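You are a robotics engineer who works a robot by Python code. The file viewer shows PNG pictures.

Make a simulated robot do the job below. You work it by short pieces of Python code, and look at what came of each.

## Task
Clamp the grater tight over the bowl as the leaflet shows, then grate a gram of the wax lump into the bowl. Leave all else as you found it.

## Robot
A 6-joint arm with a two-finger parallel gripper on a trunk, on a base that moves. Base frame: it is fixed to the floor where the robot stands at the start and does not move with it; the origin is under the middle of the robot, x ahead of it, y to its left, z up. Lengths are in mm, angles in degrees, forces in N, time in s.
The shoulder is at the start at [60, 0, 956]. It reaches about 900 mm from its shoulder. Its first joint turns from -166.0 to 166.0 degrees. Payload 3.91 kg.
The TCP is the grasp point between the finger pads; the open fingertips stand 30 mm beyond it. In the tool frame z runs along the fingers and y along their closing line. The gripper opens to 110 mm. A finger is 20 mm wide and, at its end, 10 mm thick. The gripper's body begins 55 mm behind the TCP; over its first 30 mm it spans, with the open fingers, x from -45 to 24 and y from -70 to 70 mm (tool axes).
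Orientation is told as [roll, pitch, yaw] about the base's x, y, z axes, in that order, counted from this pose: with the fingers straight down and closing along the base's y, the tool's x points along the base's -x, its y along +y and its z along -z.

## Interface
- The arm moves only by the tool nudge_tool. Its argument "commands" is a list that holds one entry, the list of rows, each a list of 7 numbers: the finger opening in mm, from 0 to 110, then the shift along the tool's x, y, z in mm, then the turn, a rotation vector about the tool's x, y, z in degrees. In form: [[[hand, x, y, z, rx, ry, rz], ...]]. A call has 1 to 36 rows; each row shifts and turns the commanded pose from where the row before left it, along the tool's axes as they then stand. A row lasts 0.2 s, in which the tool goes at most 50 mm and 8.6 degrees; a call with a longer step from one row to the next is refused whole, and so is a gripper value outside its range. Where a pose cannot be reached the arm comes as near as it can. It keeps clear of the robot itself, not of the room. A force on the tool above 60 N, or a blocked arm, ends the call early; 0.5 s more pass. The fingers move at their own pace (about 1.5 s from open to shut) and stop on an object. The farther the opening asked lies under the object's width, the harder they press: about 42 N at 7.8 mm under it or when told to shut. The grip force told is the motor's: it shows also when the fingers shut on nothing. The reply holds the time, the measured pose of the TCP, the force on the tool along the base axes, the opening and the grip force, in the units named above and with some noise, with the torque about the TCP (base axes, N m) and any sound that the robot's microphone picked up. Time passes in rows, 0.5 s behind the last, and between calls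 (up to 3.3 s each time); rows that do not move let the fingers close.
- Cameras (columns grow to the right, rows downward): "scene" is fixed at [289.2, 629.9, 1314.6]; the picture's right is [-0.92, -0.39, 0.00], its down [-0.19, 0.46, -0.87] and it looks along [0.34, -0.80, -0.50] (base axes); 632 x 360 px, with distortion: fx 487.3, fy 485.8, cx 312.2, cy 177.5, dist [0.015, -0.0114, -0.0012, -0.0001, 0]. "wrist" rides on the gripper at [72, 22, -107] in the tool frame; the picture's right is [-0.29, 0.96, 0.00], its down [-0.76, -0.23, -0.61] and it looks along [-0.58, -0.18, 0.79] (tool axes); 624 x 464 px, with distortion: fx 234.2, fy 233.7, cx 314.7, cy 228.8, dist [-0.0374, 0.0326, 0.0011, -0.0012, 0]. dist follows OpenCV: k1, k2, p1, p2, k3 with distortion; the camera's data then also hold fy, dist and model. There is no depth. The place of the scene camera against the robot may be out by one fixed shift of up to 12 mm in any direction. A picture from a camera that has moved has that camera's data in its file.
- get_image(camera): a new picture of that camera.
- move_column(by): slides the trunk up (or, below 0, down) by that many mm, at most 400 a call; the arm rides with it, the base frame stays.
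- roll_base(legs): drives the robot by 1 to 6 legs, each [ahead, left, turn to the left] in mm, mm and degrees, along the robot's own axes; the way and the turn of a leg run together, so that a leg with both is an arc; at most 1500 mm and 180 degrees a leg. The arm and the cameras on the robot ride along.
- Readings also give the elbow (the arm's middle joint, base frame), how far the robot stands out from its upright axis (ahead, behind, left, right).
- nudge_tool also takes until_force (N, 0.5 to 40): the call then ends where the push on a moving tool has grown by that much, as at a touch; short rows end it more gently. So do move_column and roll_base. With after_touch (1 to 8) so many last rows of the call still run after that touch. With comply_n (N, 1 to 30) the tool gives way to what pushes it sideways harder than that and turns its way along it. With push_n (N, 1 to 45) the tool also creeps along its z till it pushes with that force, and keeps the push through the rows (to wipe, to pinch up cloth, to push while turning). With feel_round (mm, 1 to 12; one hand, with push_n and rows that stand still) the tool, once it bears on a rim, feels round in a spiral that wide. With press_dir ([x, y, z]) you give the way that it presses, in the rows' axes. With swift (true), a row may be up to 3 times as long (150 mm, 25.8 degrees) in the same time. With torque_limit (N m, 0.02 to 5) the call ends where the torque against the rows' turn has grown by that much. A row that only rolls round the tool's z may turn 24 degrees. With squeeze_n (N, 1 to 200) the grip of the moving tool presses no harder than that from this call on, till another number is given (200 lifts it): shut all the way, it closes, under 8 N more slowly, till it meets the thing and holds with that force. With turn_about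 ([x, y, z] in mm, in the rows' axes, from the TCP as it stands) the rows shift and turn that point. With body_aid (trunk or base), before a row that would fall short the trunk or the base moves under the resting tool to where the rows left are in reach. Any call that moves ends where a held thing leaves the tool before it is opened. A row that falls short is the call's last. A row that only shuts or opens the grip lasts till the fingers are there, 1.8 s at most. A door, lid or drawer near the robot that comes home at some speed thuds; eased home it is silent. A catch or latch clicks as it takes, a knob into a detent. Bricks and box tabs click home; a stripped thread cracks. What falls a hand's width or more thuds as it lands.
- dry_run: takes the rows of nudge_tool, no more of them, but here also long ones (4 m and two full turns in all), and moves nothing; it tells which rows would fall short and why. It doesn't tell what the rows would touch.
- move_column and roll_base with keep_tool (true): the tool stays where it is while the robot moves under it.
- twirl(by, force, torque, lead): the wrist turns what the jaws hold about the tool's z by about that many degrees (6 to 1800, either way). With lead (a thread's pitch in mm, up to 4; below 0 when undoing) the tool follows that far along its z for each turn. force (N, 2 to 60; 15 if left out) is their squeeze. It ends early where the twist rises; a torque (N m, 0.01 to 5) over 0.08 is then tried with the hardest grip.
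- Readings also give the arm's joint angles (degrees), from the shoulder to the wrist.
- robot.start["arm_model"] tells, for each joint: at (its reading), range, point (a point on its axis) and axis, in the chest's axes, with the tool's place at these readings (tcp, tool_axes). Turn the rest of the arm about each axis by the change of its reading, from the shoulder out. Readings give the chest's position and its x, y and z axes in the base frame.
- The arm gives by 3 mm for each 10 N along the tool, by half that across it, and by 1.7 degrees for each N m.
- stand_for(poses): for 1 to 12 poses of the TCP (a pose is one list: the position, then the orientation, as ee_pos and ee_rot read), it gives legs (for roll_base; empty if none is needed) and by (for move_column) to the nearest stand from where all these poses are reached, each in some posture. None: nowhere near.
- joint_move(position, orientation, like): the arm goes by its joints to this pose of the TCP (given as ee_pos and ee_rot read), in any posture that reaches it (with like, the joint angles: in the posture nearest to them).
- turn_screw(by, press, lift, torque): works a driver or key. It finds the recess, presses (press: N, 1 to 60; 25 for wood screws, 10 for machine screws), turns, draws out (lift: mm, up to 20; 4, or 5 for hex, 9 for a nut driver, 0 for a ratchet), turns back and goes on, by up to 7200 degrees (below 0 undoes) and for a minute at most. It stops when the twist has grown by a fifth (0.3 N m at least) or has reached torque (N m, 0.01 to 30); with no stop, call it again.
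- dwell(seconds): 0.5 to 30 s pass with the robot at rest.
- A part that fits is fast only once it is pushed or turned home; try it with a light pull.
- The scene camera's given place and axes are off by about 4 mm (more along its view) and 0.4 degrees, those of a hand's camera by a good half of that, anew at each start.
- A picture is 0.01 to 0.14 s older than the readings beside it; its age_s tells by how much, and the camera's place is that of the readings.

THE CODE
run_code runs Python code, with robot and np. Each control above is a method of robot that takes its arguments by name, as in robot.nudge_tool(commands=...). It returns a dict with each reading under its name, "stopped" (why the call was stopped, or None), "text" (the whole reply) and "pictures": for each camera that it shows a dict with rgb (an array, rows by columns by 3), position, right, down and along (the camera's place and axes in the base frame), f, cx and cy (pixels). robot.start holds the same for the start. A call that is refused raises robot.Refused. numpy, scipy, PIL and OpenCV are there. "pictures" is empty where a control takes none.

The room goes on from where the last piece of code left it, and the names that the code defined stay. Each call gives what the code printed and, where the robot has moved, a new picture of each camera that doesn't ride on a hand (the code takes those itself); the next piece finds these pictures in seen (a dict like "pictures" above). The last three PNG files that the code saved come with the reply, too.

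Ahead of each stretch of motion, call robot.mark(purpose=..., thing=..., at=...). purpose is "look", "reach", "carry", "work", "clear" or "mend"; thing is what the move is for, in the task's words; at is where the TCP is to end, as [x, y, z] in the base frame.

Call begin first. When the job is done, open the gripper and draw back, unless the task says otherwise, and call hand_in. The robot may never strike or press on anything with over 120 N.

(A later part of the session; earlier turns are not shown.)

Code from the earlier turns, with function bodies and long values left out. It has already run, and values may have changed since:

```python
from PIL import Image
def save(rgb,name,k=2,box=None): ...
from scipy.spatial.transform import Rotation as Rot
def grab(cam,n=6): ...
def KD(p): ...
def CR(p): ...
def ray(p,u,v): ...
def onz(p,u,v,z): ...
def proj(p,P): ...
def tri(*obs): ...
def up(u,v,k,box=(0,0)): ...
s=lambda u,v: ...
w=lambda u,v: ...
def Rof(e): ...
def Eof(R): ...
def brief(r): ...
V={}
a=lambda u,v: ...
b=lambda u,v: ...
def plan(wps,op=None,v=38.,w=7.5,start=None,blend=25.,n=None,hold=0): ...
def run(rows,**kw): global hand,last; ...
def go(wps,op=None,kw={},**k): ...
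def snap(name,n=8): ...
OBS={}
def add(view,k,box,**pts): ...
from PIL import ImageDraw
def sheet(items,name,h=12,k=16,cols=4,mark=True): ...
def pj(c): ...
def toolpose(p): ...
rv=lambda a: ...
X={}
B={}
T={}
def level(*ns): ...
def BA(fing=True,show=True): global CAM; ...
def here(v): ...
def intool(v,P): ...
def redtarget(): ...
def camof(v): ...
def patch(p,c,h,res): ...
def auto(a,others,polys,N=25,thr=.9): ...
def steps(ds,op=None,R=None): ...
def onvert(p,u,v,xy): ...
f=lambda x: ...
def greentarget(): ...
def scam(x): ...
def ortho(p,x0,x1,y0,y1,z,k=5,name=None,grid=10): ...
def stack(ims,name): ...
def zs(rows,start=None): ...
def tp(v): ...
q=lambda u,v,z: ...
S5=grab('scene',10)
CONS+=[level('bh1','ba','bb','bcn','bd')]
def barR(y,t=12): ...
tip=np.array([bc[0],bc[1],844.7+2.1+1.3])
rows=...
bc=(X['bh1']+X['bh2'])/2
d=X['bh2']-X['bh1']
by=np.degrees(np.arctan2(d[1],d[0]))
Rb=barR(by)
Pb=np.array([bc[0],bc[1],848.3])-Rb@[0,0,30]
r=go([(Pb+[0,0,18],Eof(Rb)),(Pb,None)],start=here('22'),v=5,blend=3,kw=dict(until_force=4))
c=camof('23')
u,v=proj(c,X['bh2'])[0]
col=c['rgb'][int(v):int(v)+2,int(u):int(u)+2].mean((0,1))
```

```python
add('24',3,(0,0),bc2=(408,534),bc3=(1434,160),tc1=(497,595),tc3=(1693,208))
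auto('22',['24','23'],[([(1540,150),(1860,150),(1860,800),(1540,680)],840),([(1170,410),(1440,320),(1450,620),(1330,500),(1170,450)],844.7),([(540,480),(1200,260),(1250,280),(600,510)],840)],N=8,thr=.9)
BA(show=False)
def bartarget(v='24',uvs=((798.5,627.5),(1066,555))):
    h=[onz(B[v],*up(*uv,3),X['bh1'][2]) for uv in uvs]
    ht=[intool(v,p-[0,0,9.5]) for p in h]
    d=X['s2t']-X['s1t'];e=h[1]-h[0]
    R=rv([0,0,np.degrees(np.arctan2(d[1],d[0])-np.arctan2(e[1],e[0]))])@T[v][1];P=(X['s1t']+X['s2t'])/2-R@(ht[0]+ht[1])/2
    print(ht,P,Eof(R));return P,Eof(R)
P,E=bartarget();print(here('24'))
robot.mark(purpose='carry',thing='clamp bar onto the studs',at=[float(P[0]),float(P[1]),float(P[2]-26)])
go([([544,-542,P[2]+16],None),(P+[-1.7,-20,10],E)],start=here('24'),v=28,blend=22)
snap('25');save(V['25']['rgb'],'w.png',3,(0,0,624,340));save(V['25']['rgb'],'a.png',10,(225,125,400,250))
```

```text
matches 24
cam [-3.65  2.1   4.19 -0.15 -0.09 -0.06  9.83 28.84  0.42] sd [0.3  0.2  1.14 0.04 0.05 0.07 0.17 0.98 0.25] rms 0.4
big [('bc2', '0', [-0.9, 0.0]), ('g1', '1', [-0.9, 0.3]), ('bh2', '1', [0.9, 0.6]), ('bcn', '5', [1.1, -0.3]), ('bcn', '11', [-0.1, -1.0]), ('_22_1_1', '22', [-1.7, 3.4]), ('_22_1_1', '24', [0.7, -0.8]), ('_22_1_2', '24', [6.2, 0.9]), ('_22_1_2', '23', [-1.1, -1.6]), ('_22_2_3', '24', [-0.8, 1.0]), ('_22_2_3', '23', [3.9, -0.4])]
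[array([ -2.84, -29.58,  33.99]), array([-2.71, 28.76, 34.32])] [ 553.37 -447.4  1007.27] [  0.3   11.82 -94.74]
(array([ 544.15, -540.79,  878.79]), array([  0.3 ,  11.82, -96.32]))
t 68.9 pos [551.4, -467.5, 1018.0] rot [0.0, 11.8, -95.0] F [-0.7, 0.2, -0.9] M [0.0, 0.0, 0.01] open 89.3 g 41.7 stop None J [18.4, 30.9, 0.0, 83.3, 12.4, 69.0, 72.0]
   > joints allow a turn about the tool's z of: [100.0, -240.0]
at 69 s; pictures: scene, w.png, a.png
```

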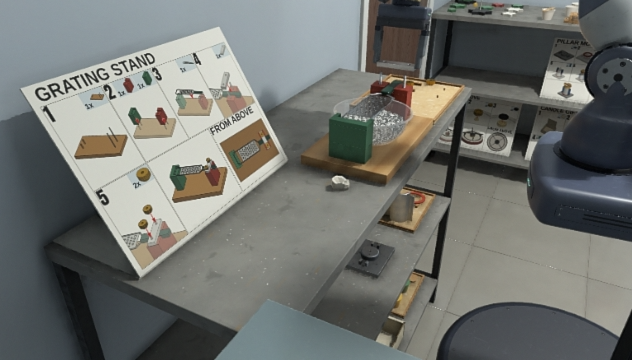

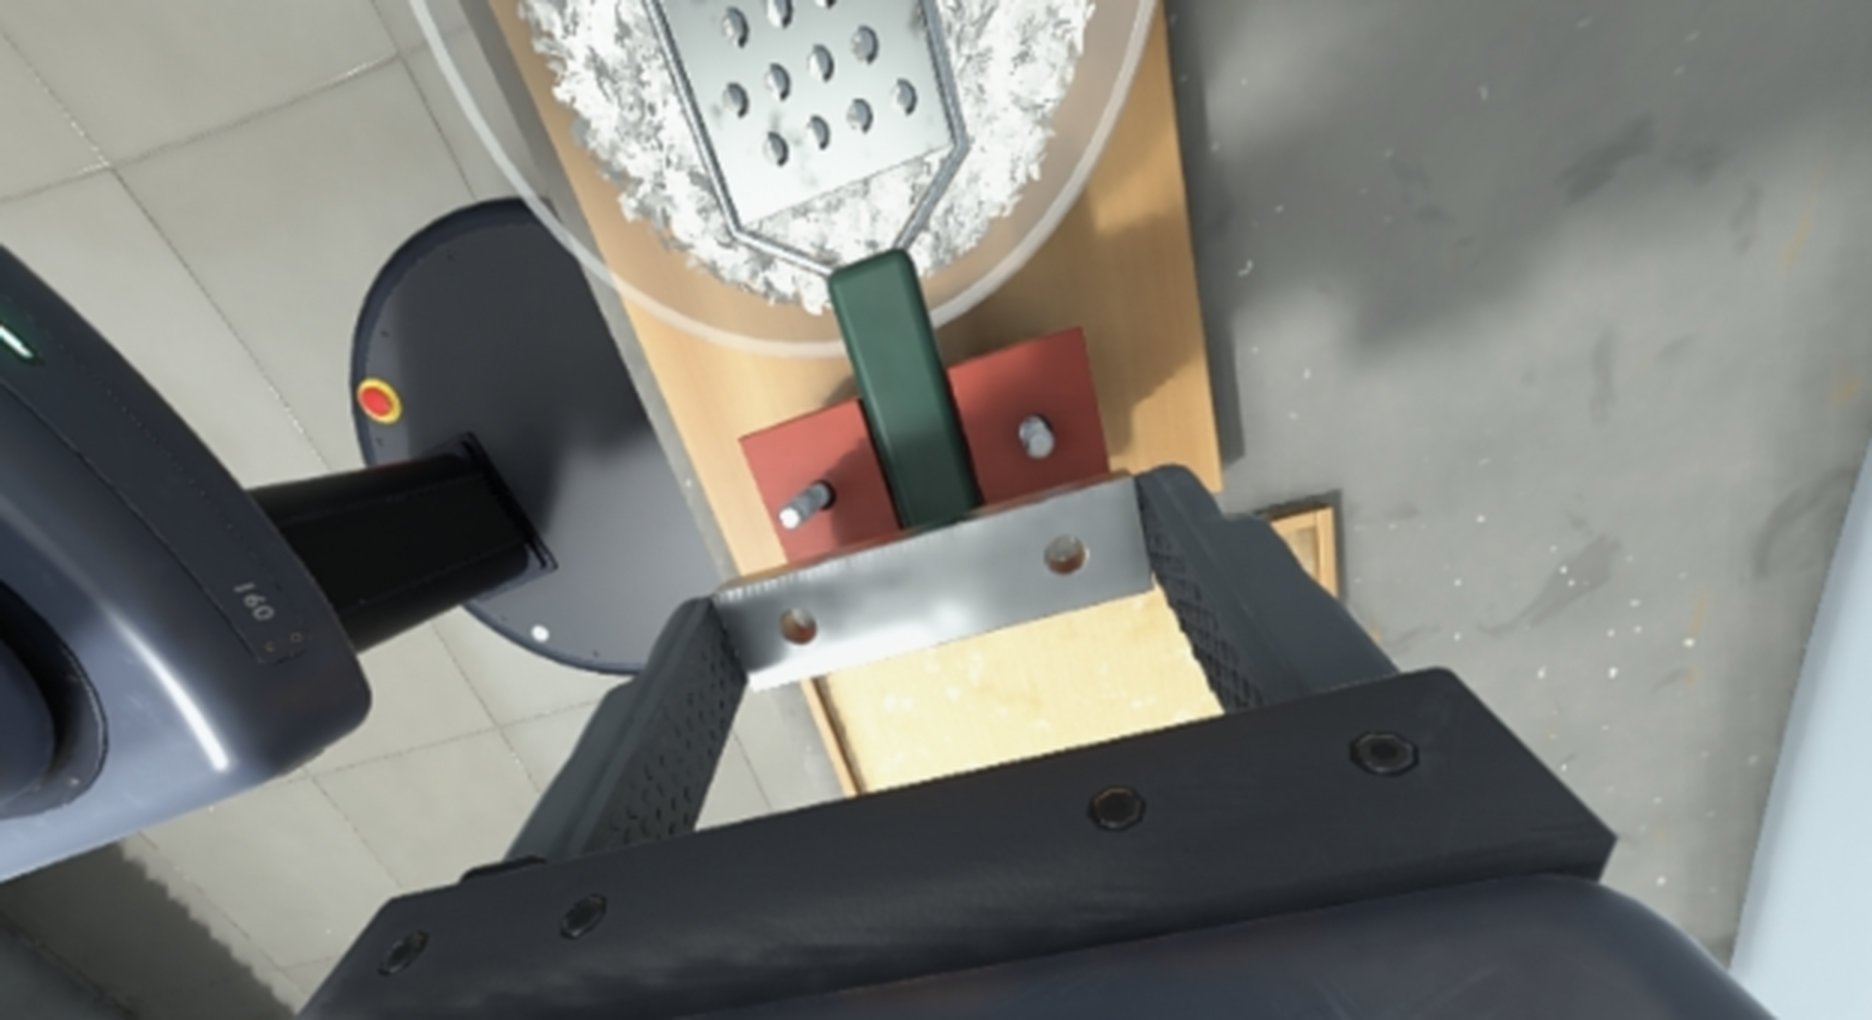

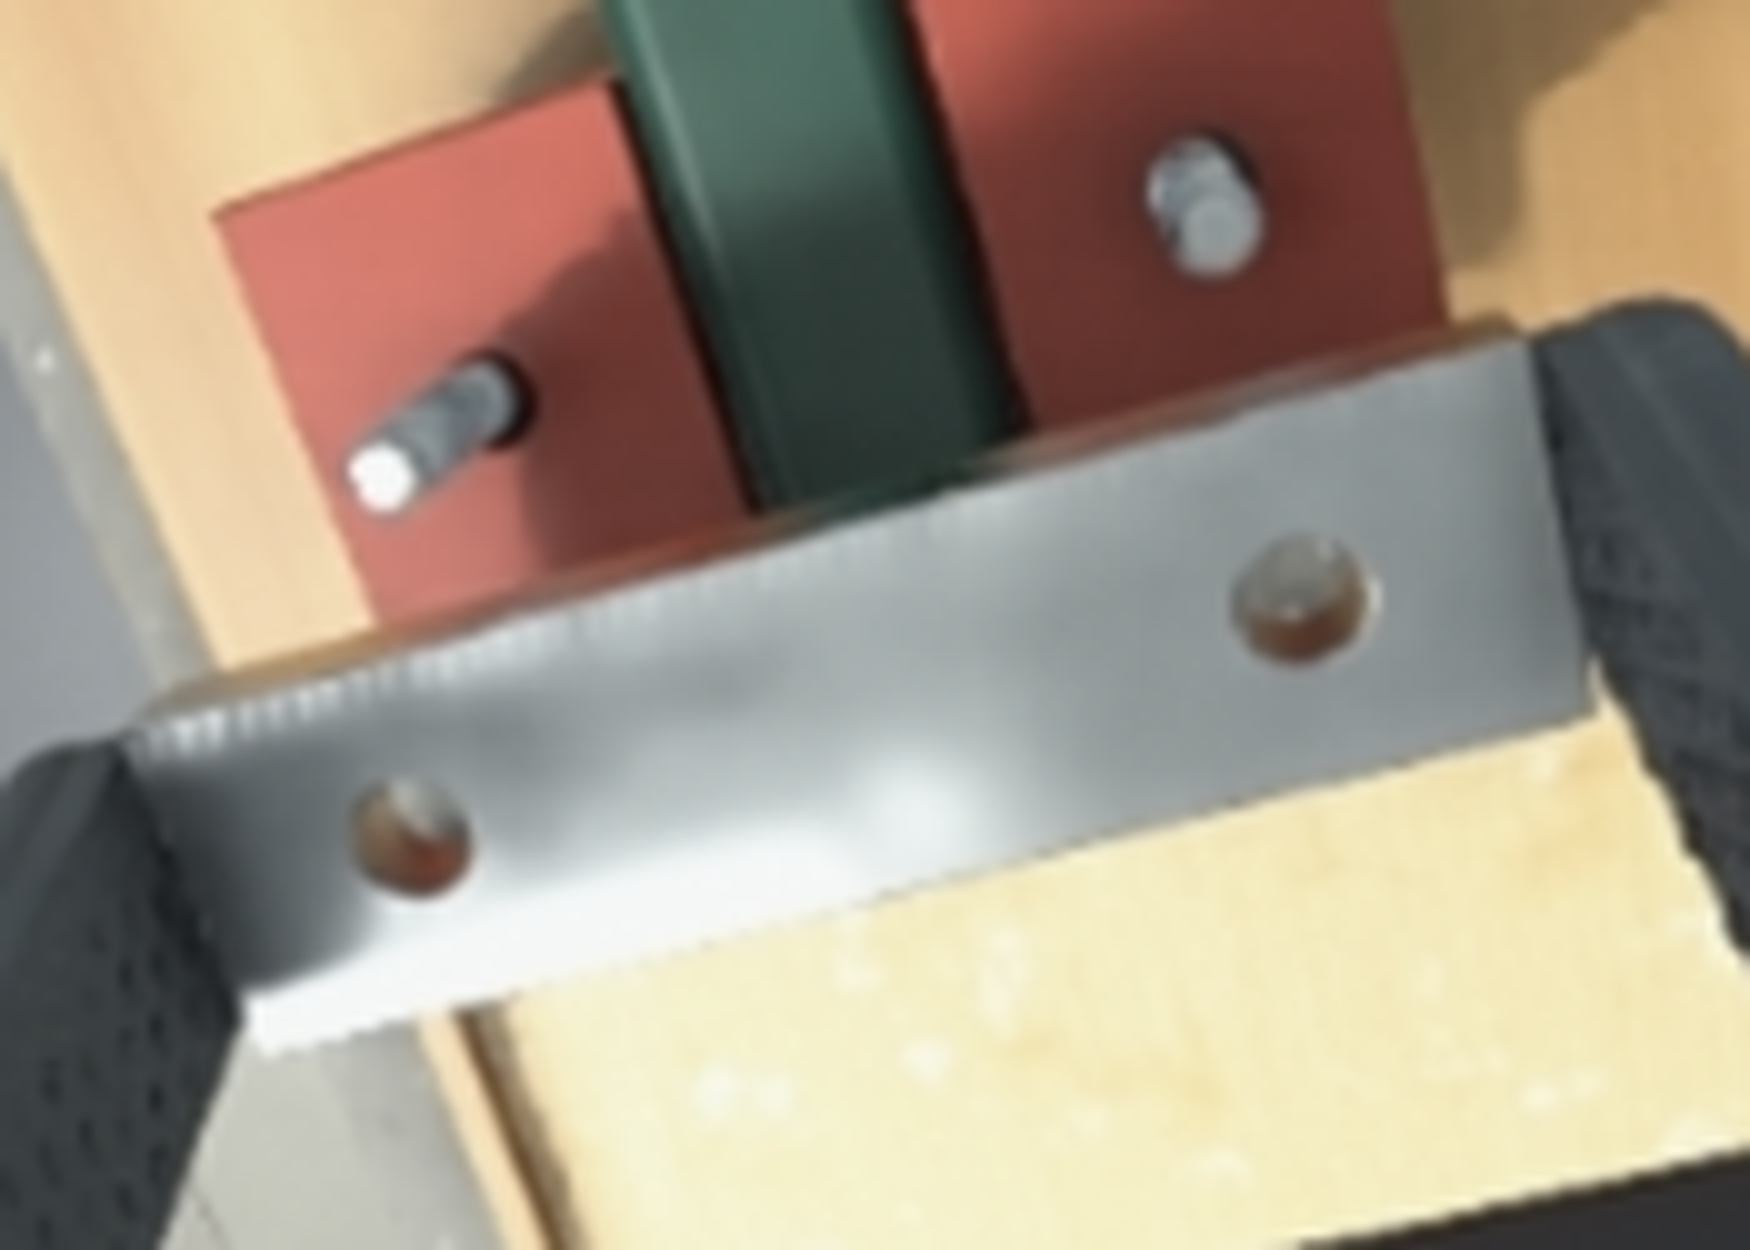

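```python
for n in('_22_1_1','_22_1_2','_22_2_3'): del OBS[n]
add('25',10,(225,125),s1t=(383,478),s2t=(1217,230));add('25',3,(0,0),bc3=(1221,489),tc3=(1332,505),R1=(738,439),R2=(1081,326))
auto('7',['25'],[([(1210,10),(1850,10),(1560,700),(1300,480)],840)],N=22,thr=.92)
BA(show=False)
uvs=((798.2,626.6),(1066,554.6))
P,E=bartarget('24',uvs);print(here('25'),X['s1t'],X['s2t'],onz(B['25'],*OBS['s1t']['25'],X['s1t'][2]),onz(B['25'],*OBS['s2t']['25'],X['s1t'][2]))
go([(P+[0,0,7],E),(P+[0,0,3],E)],start=here('25'),v=12,blend=4)
snap('26');save(V['26']['rgb'],'w.png',3,(0,0,624,340));save(V['26']['rgb'],'a.png',10,(225,125,400,250))
```

```text
matches 16
cam [-3.56  2.14  3.98 -0.15 -0.11 -0.06  9.84 28.72  0.47] sd [0.3  0.2  1.12 0.04 0.05 0.07 0.17 0.97 0.25] rms 0.22
big [('g1', '1', [-0.9, 0.3]), ('bh2', '1', [0.9, 0.6]), ('bcn', '5', [1.1, -0.3]), ('bcn', '11', [-0.1, -1.0])]
[array([ -2.61, -29.57,  33.85]), array([-2.6 , 28.81, 34.16])] [ 553.32 -447.53 1007.34] [  0.3   11.81 -94.7 ]
(array([ 551.22, -467.13, 1017.28]), array([ -0.05,  11.8 , -95.01])) [ 524.34 -440.72  973.55] [ 582.61 -445.51  973.5 ] [ 524.31 -440.68  973.55] [ 582.55 -445.65  973.55]
t 70.1 pos [553.1, -448.1, 1011.3] rot [0.4, 12.2, -94.3] F [0.2, 0.0, -0.6] M [0.01, 0.0, -0.01] open 89.3 g 41.8 stop None J [16.2, 30.9, 0.0, 84.5, 13.0, 67.2, 73.1]
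   > joints allow a turn about the tool's z of: [100.0, -240.0]
at 70 s; pictures: scene, w.png, a.png
```

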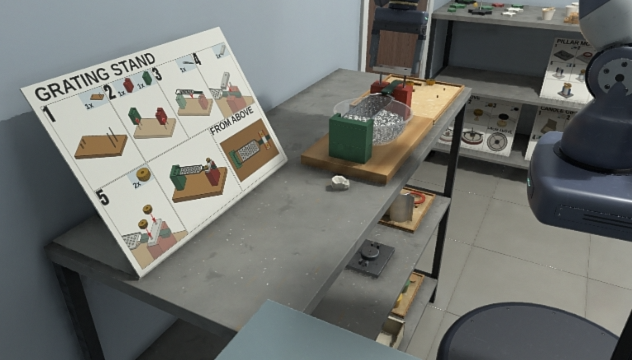

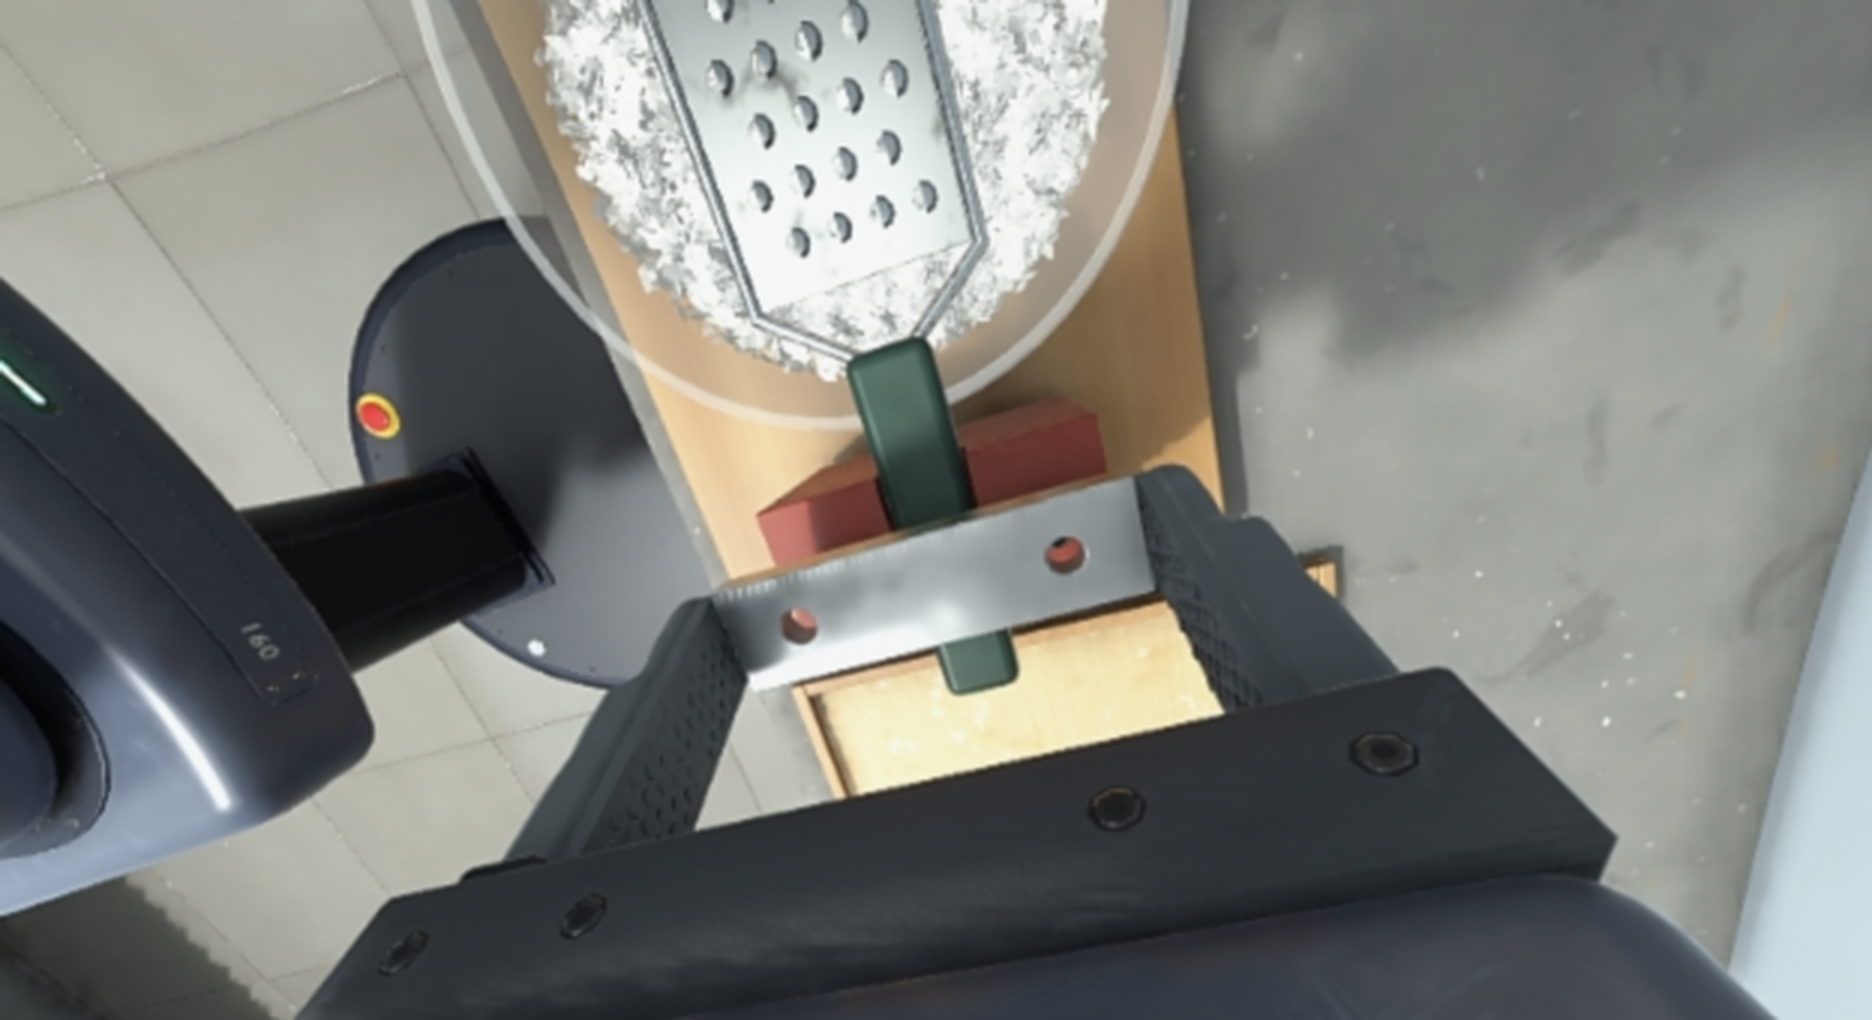

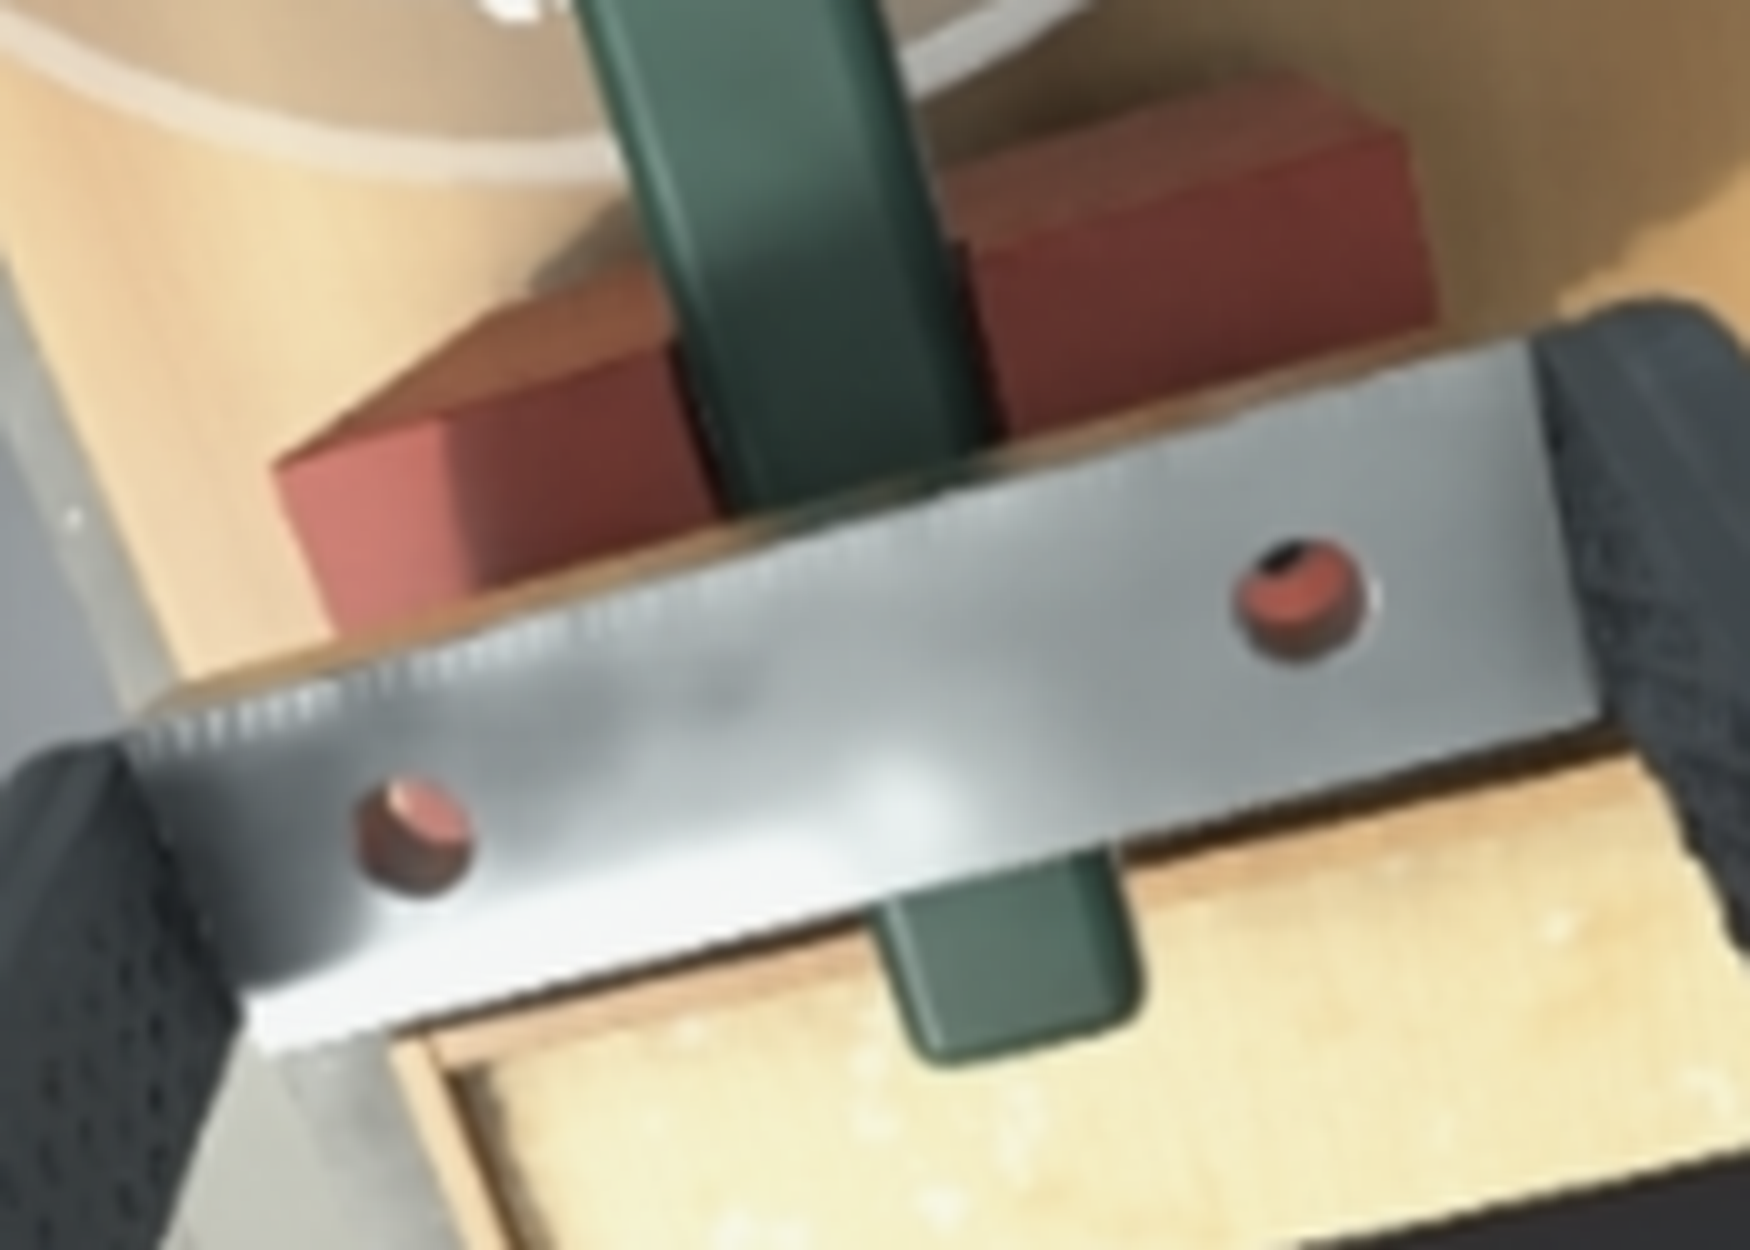

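```python
add('26',10,(225,125),R1=(272,466),R2=(1404,130));add('25',10,(225,125),R1=(210,216))
auto('25',['26'],[([(1210,10),(1850,10),(1750,800),(1400,600)],840),([(700,10),(890,10),(930,130),(760,190)],939)],N=12,thr=.92)
CONS+=[level('R1','R2'),lambda X,XT:(X['R1'][2]-X['bc3'][2]-82.8)/.4]
BA(show=False);P,E=bartarget('24',uvs);print(here('26'),X['R1'],X['R2'])
def overlay(p,curves,name,k,box):
    im=Image.fromarray(np.clip(p['rgb'],0,255).astype(np.uint8)).crop(box);im=im.resize((im.width*k,im.height*k),Image.LANCZOS);d=ImageDraw.Draw(im)
    for c in curves: d.line([tuple((q-np.array(box[:2])+.5)*k-.5) for q in proj(p,c)],fill=(0,255,255),width=1)
    im.save(name)
circ=lambda c,r:np.array([[c[0]+r*np.cos(a),c[1]+r*np.sin(a),c[2]] for a in np.linspace(0,2*np.pi,40)])
overlay(B['26'],[circ(X['s1t'],2.6),circ(X['s2t'],2.6)],'a.png',10,(225,125,400,250))
```

```text
matches 19
cam [-3.54  2.15  3.65 -0.15 -0.11 -0.06  9.84 28.43  0.49] sd [0.3  0.2  1.16 0.04 0.05 0.07 0.17 1.01 0.25] rms 0.21
big [('g1', '1', [-0.9, 0.3]), ('bh2', '1', [0.9, 0.6]), ('bcn', '5', [1.1, -0.3]), ('bcn', '11', [-0.1, -1.0])]
[array([ -2.61, -29.57,  33.54]), array([-2.6 , 28.82, 33.85])] [ 553.32 -447.41 1007.34] [  0.3   11.81 -94.7 ]
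(array([ 553.72, -448.45, 1011.19]), array([  0.4 ,  12.18, -94.33])) [ 511.48 -420.46  945.86] [ 600.6  -427.49  945.86]
at 70 s; pictures: a.png
```

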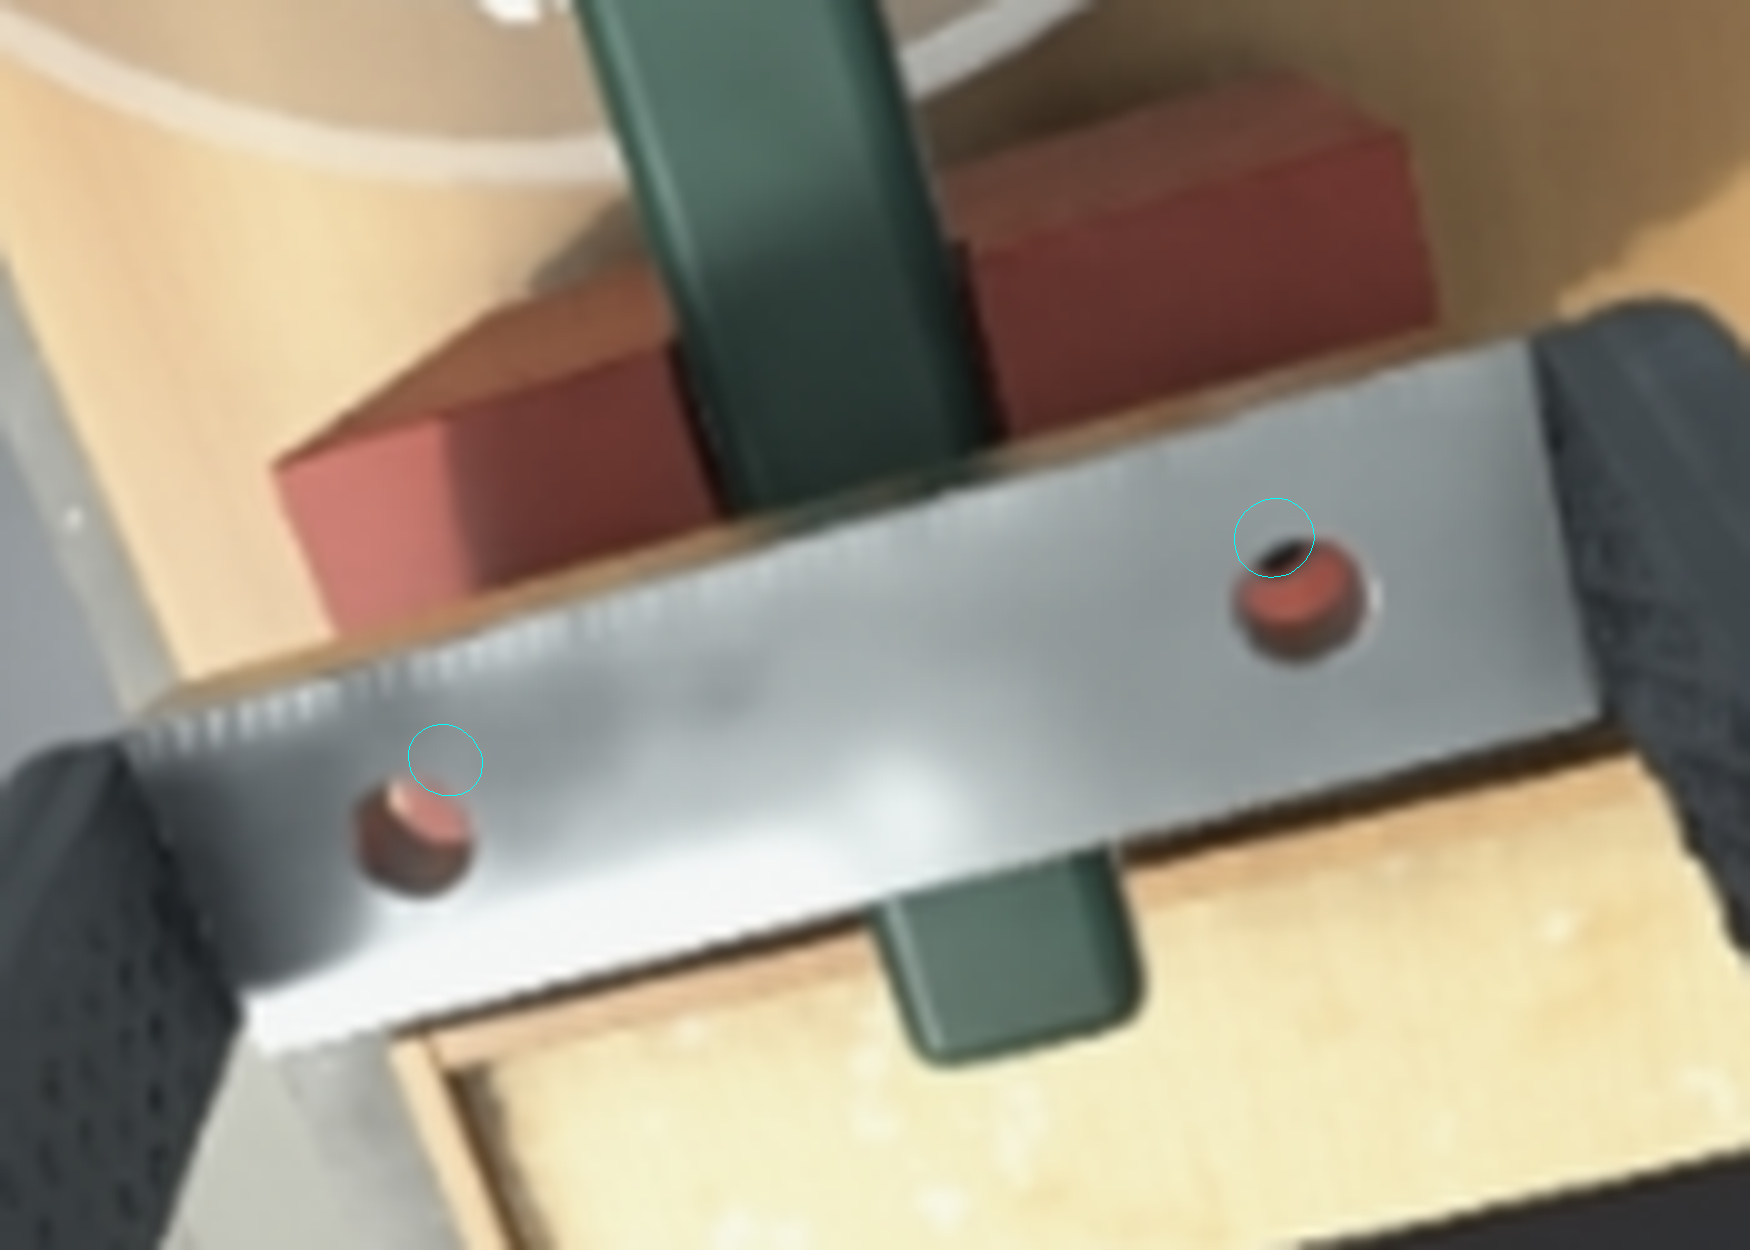

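```python
d=P-T['26'][0];dr=Rot.from_matrix(Rof(E)@T['26'][1].T).as_rotvec(degrees=True);print(d,dr)
run(steps([[d[0],d[1],-.5,*dr],[0,0,-1]]+[[0,0,-1.2]]*5+[[0,0,-3]]*6+[[0,0,-1.2]]*8,R=T['26'][1]),until_force=5)
snap('27');print(tp('27'));save(V['27']['rgb'],'w.png',3,(0,0,624,340));save(grab('scene')['rgb'],'s.png',12,(315,60,425,170))
```

```text
[-0.4   1.04 -3.85] [-0.36  0.13 -0.34]
t 74.7 pos [552.9, -447.2, 980.0] rot [0.6, 11.7, -94.8] F [0.2, -0.3, -1.7] M [0.01, 0.02, -0.01] open 89.3 g 41.3 stop stopped in row 21: the force on the tool changed by as much as was asked; the commanded pose now lies on the row's line, as far along as the tool got J [15.9, 33.2, 0.0, 87.1, 13.2, 61.9, 72.8]
   > joints allow a turn about the tool's z of: [100.0, -240.0]
   > stopped in row 21: the force on the tool changed by as much as was asked; the commanded pose now lies on the row's line, as far along as the tool got
(array([ 552.9 , -446.89,  979.56]), array([  0.58,  11.67, -94.78]))
at 75 s; pictures: scene, w.png, s.png
```

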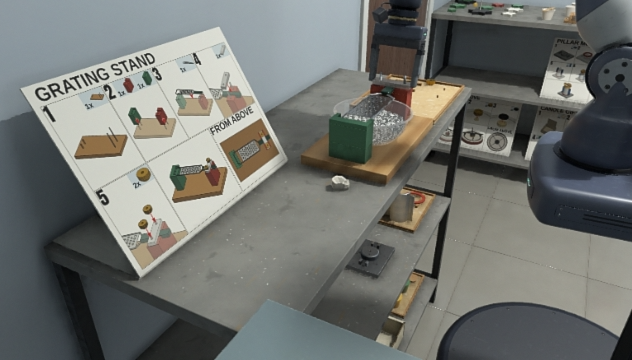

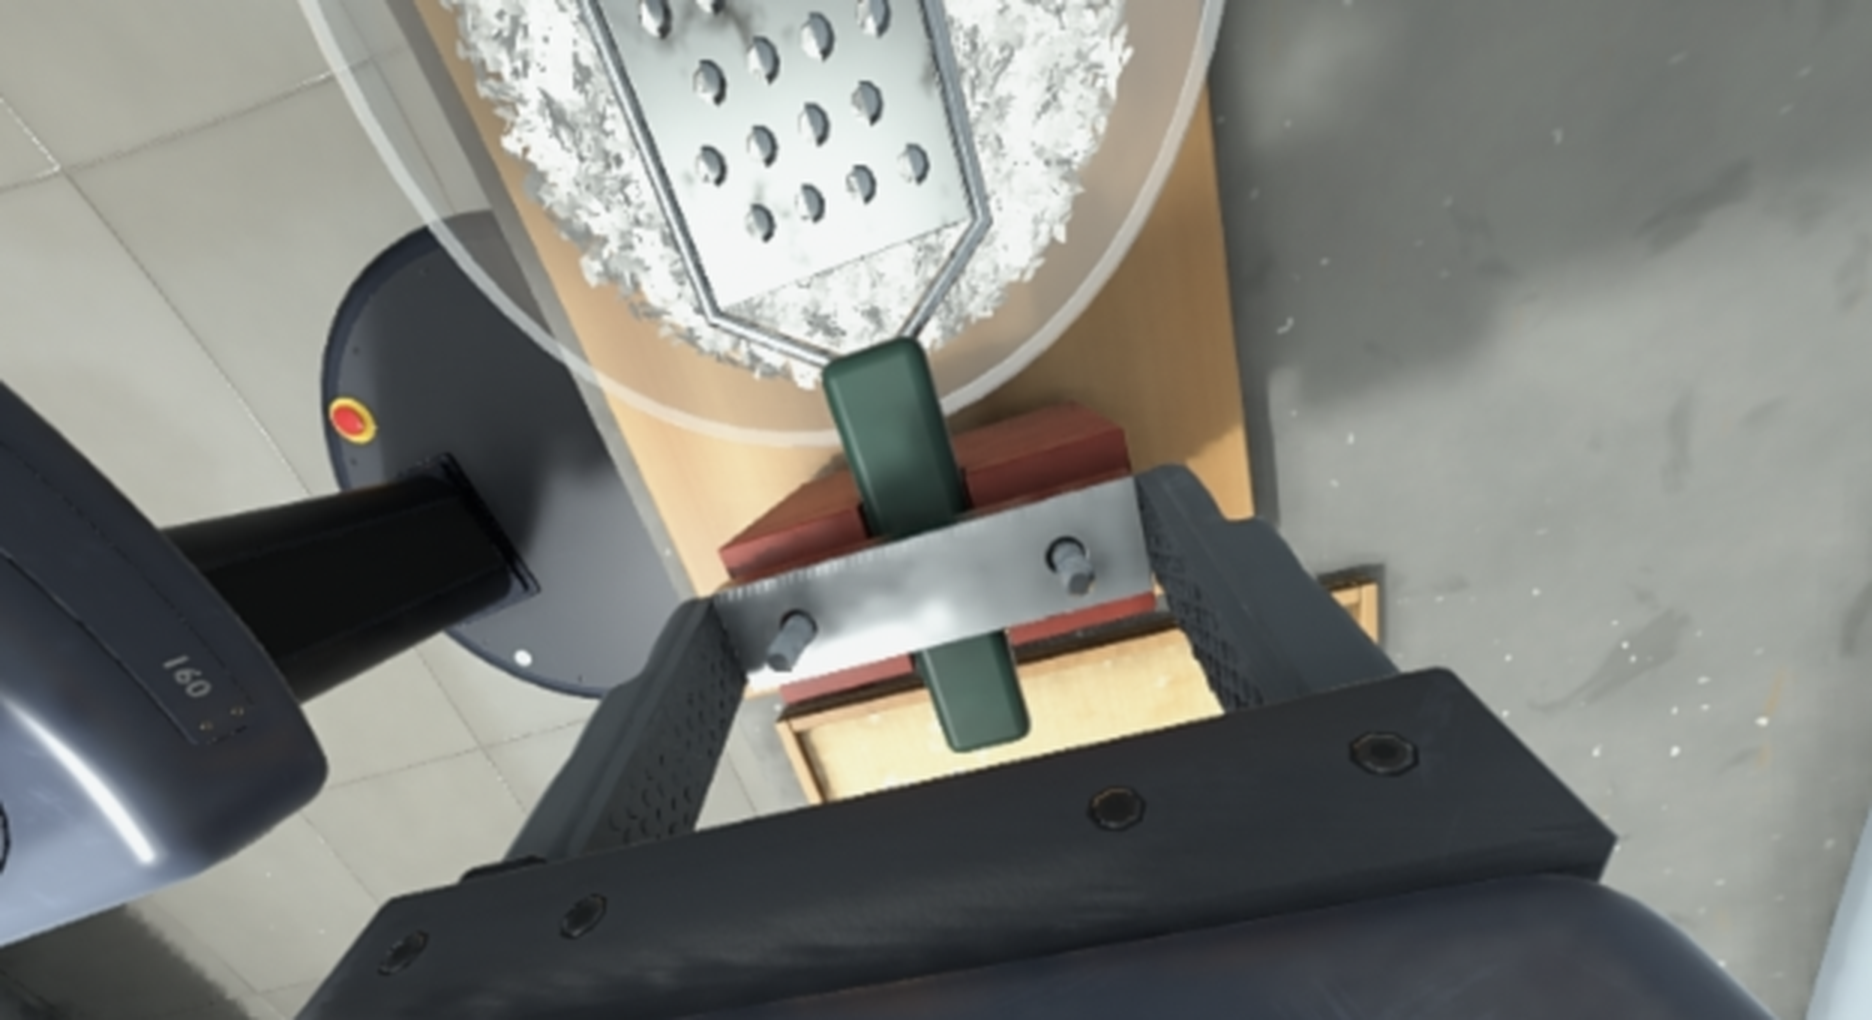

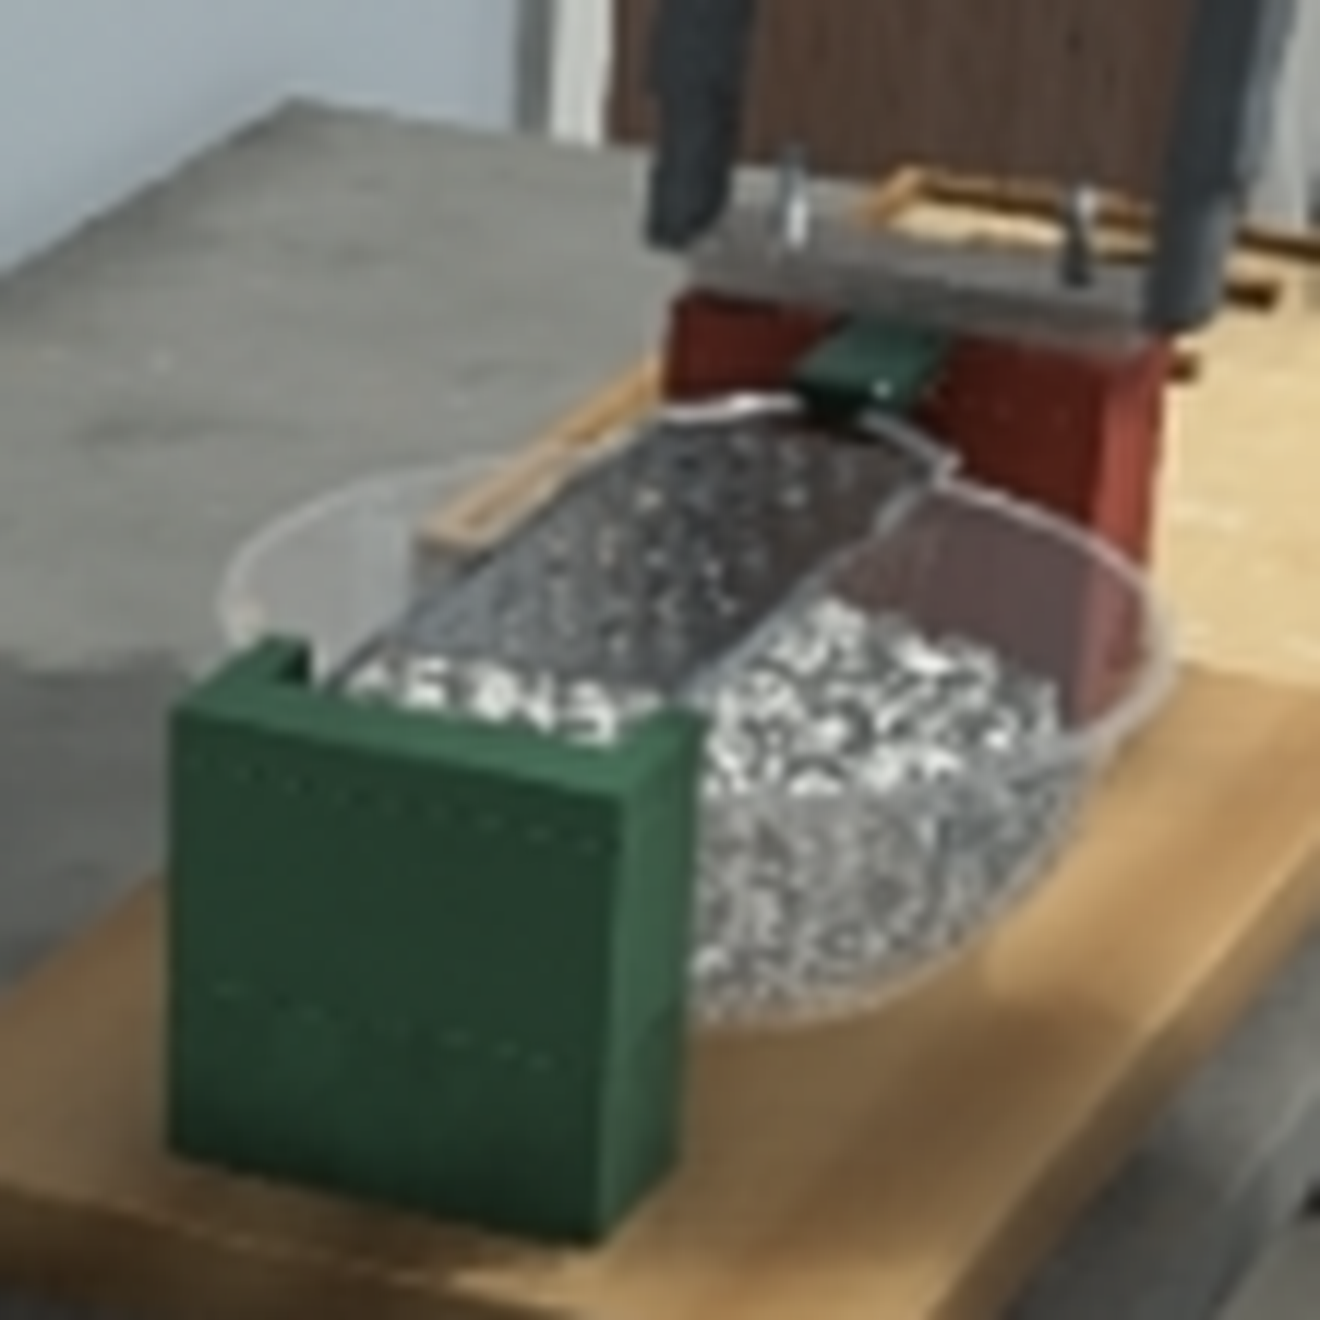

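```python
print(X['n1'],X['n2'])
stack([ortho(B['4'],480,640,-830,-690,851,k=5),ortho(B['5'],480,640,-830,-690,X['n1'][2],k=5)],'a.png')
overlay(B['5'],[circ(X[n]-[0,0,h],14) for n in('n1','n2') for h in(0,13)],'b.png',10,(25,105,205,215))
```

```text
[ 521.61 -787.45  859.46] [ 576.26 -747.44  859.47]
at 75 s; pictures: a.png, b.png
```

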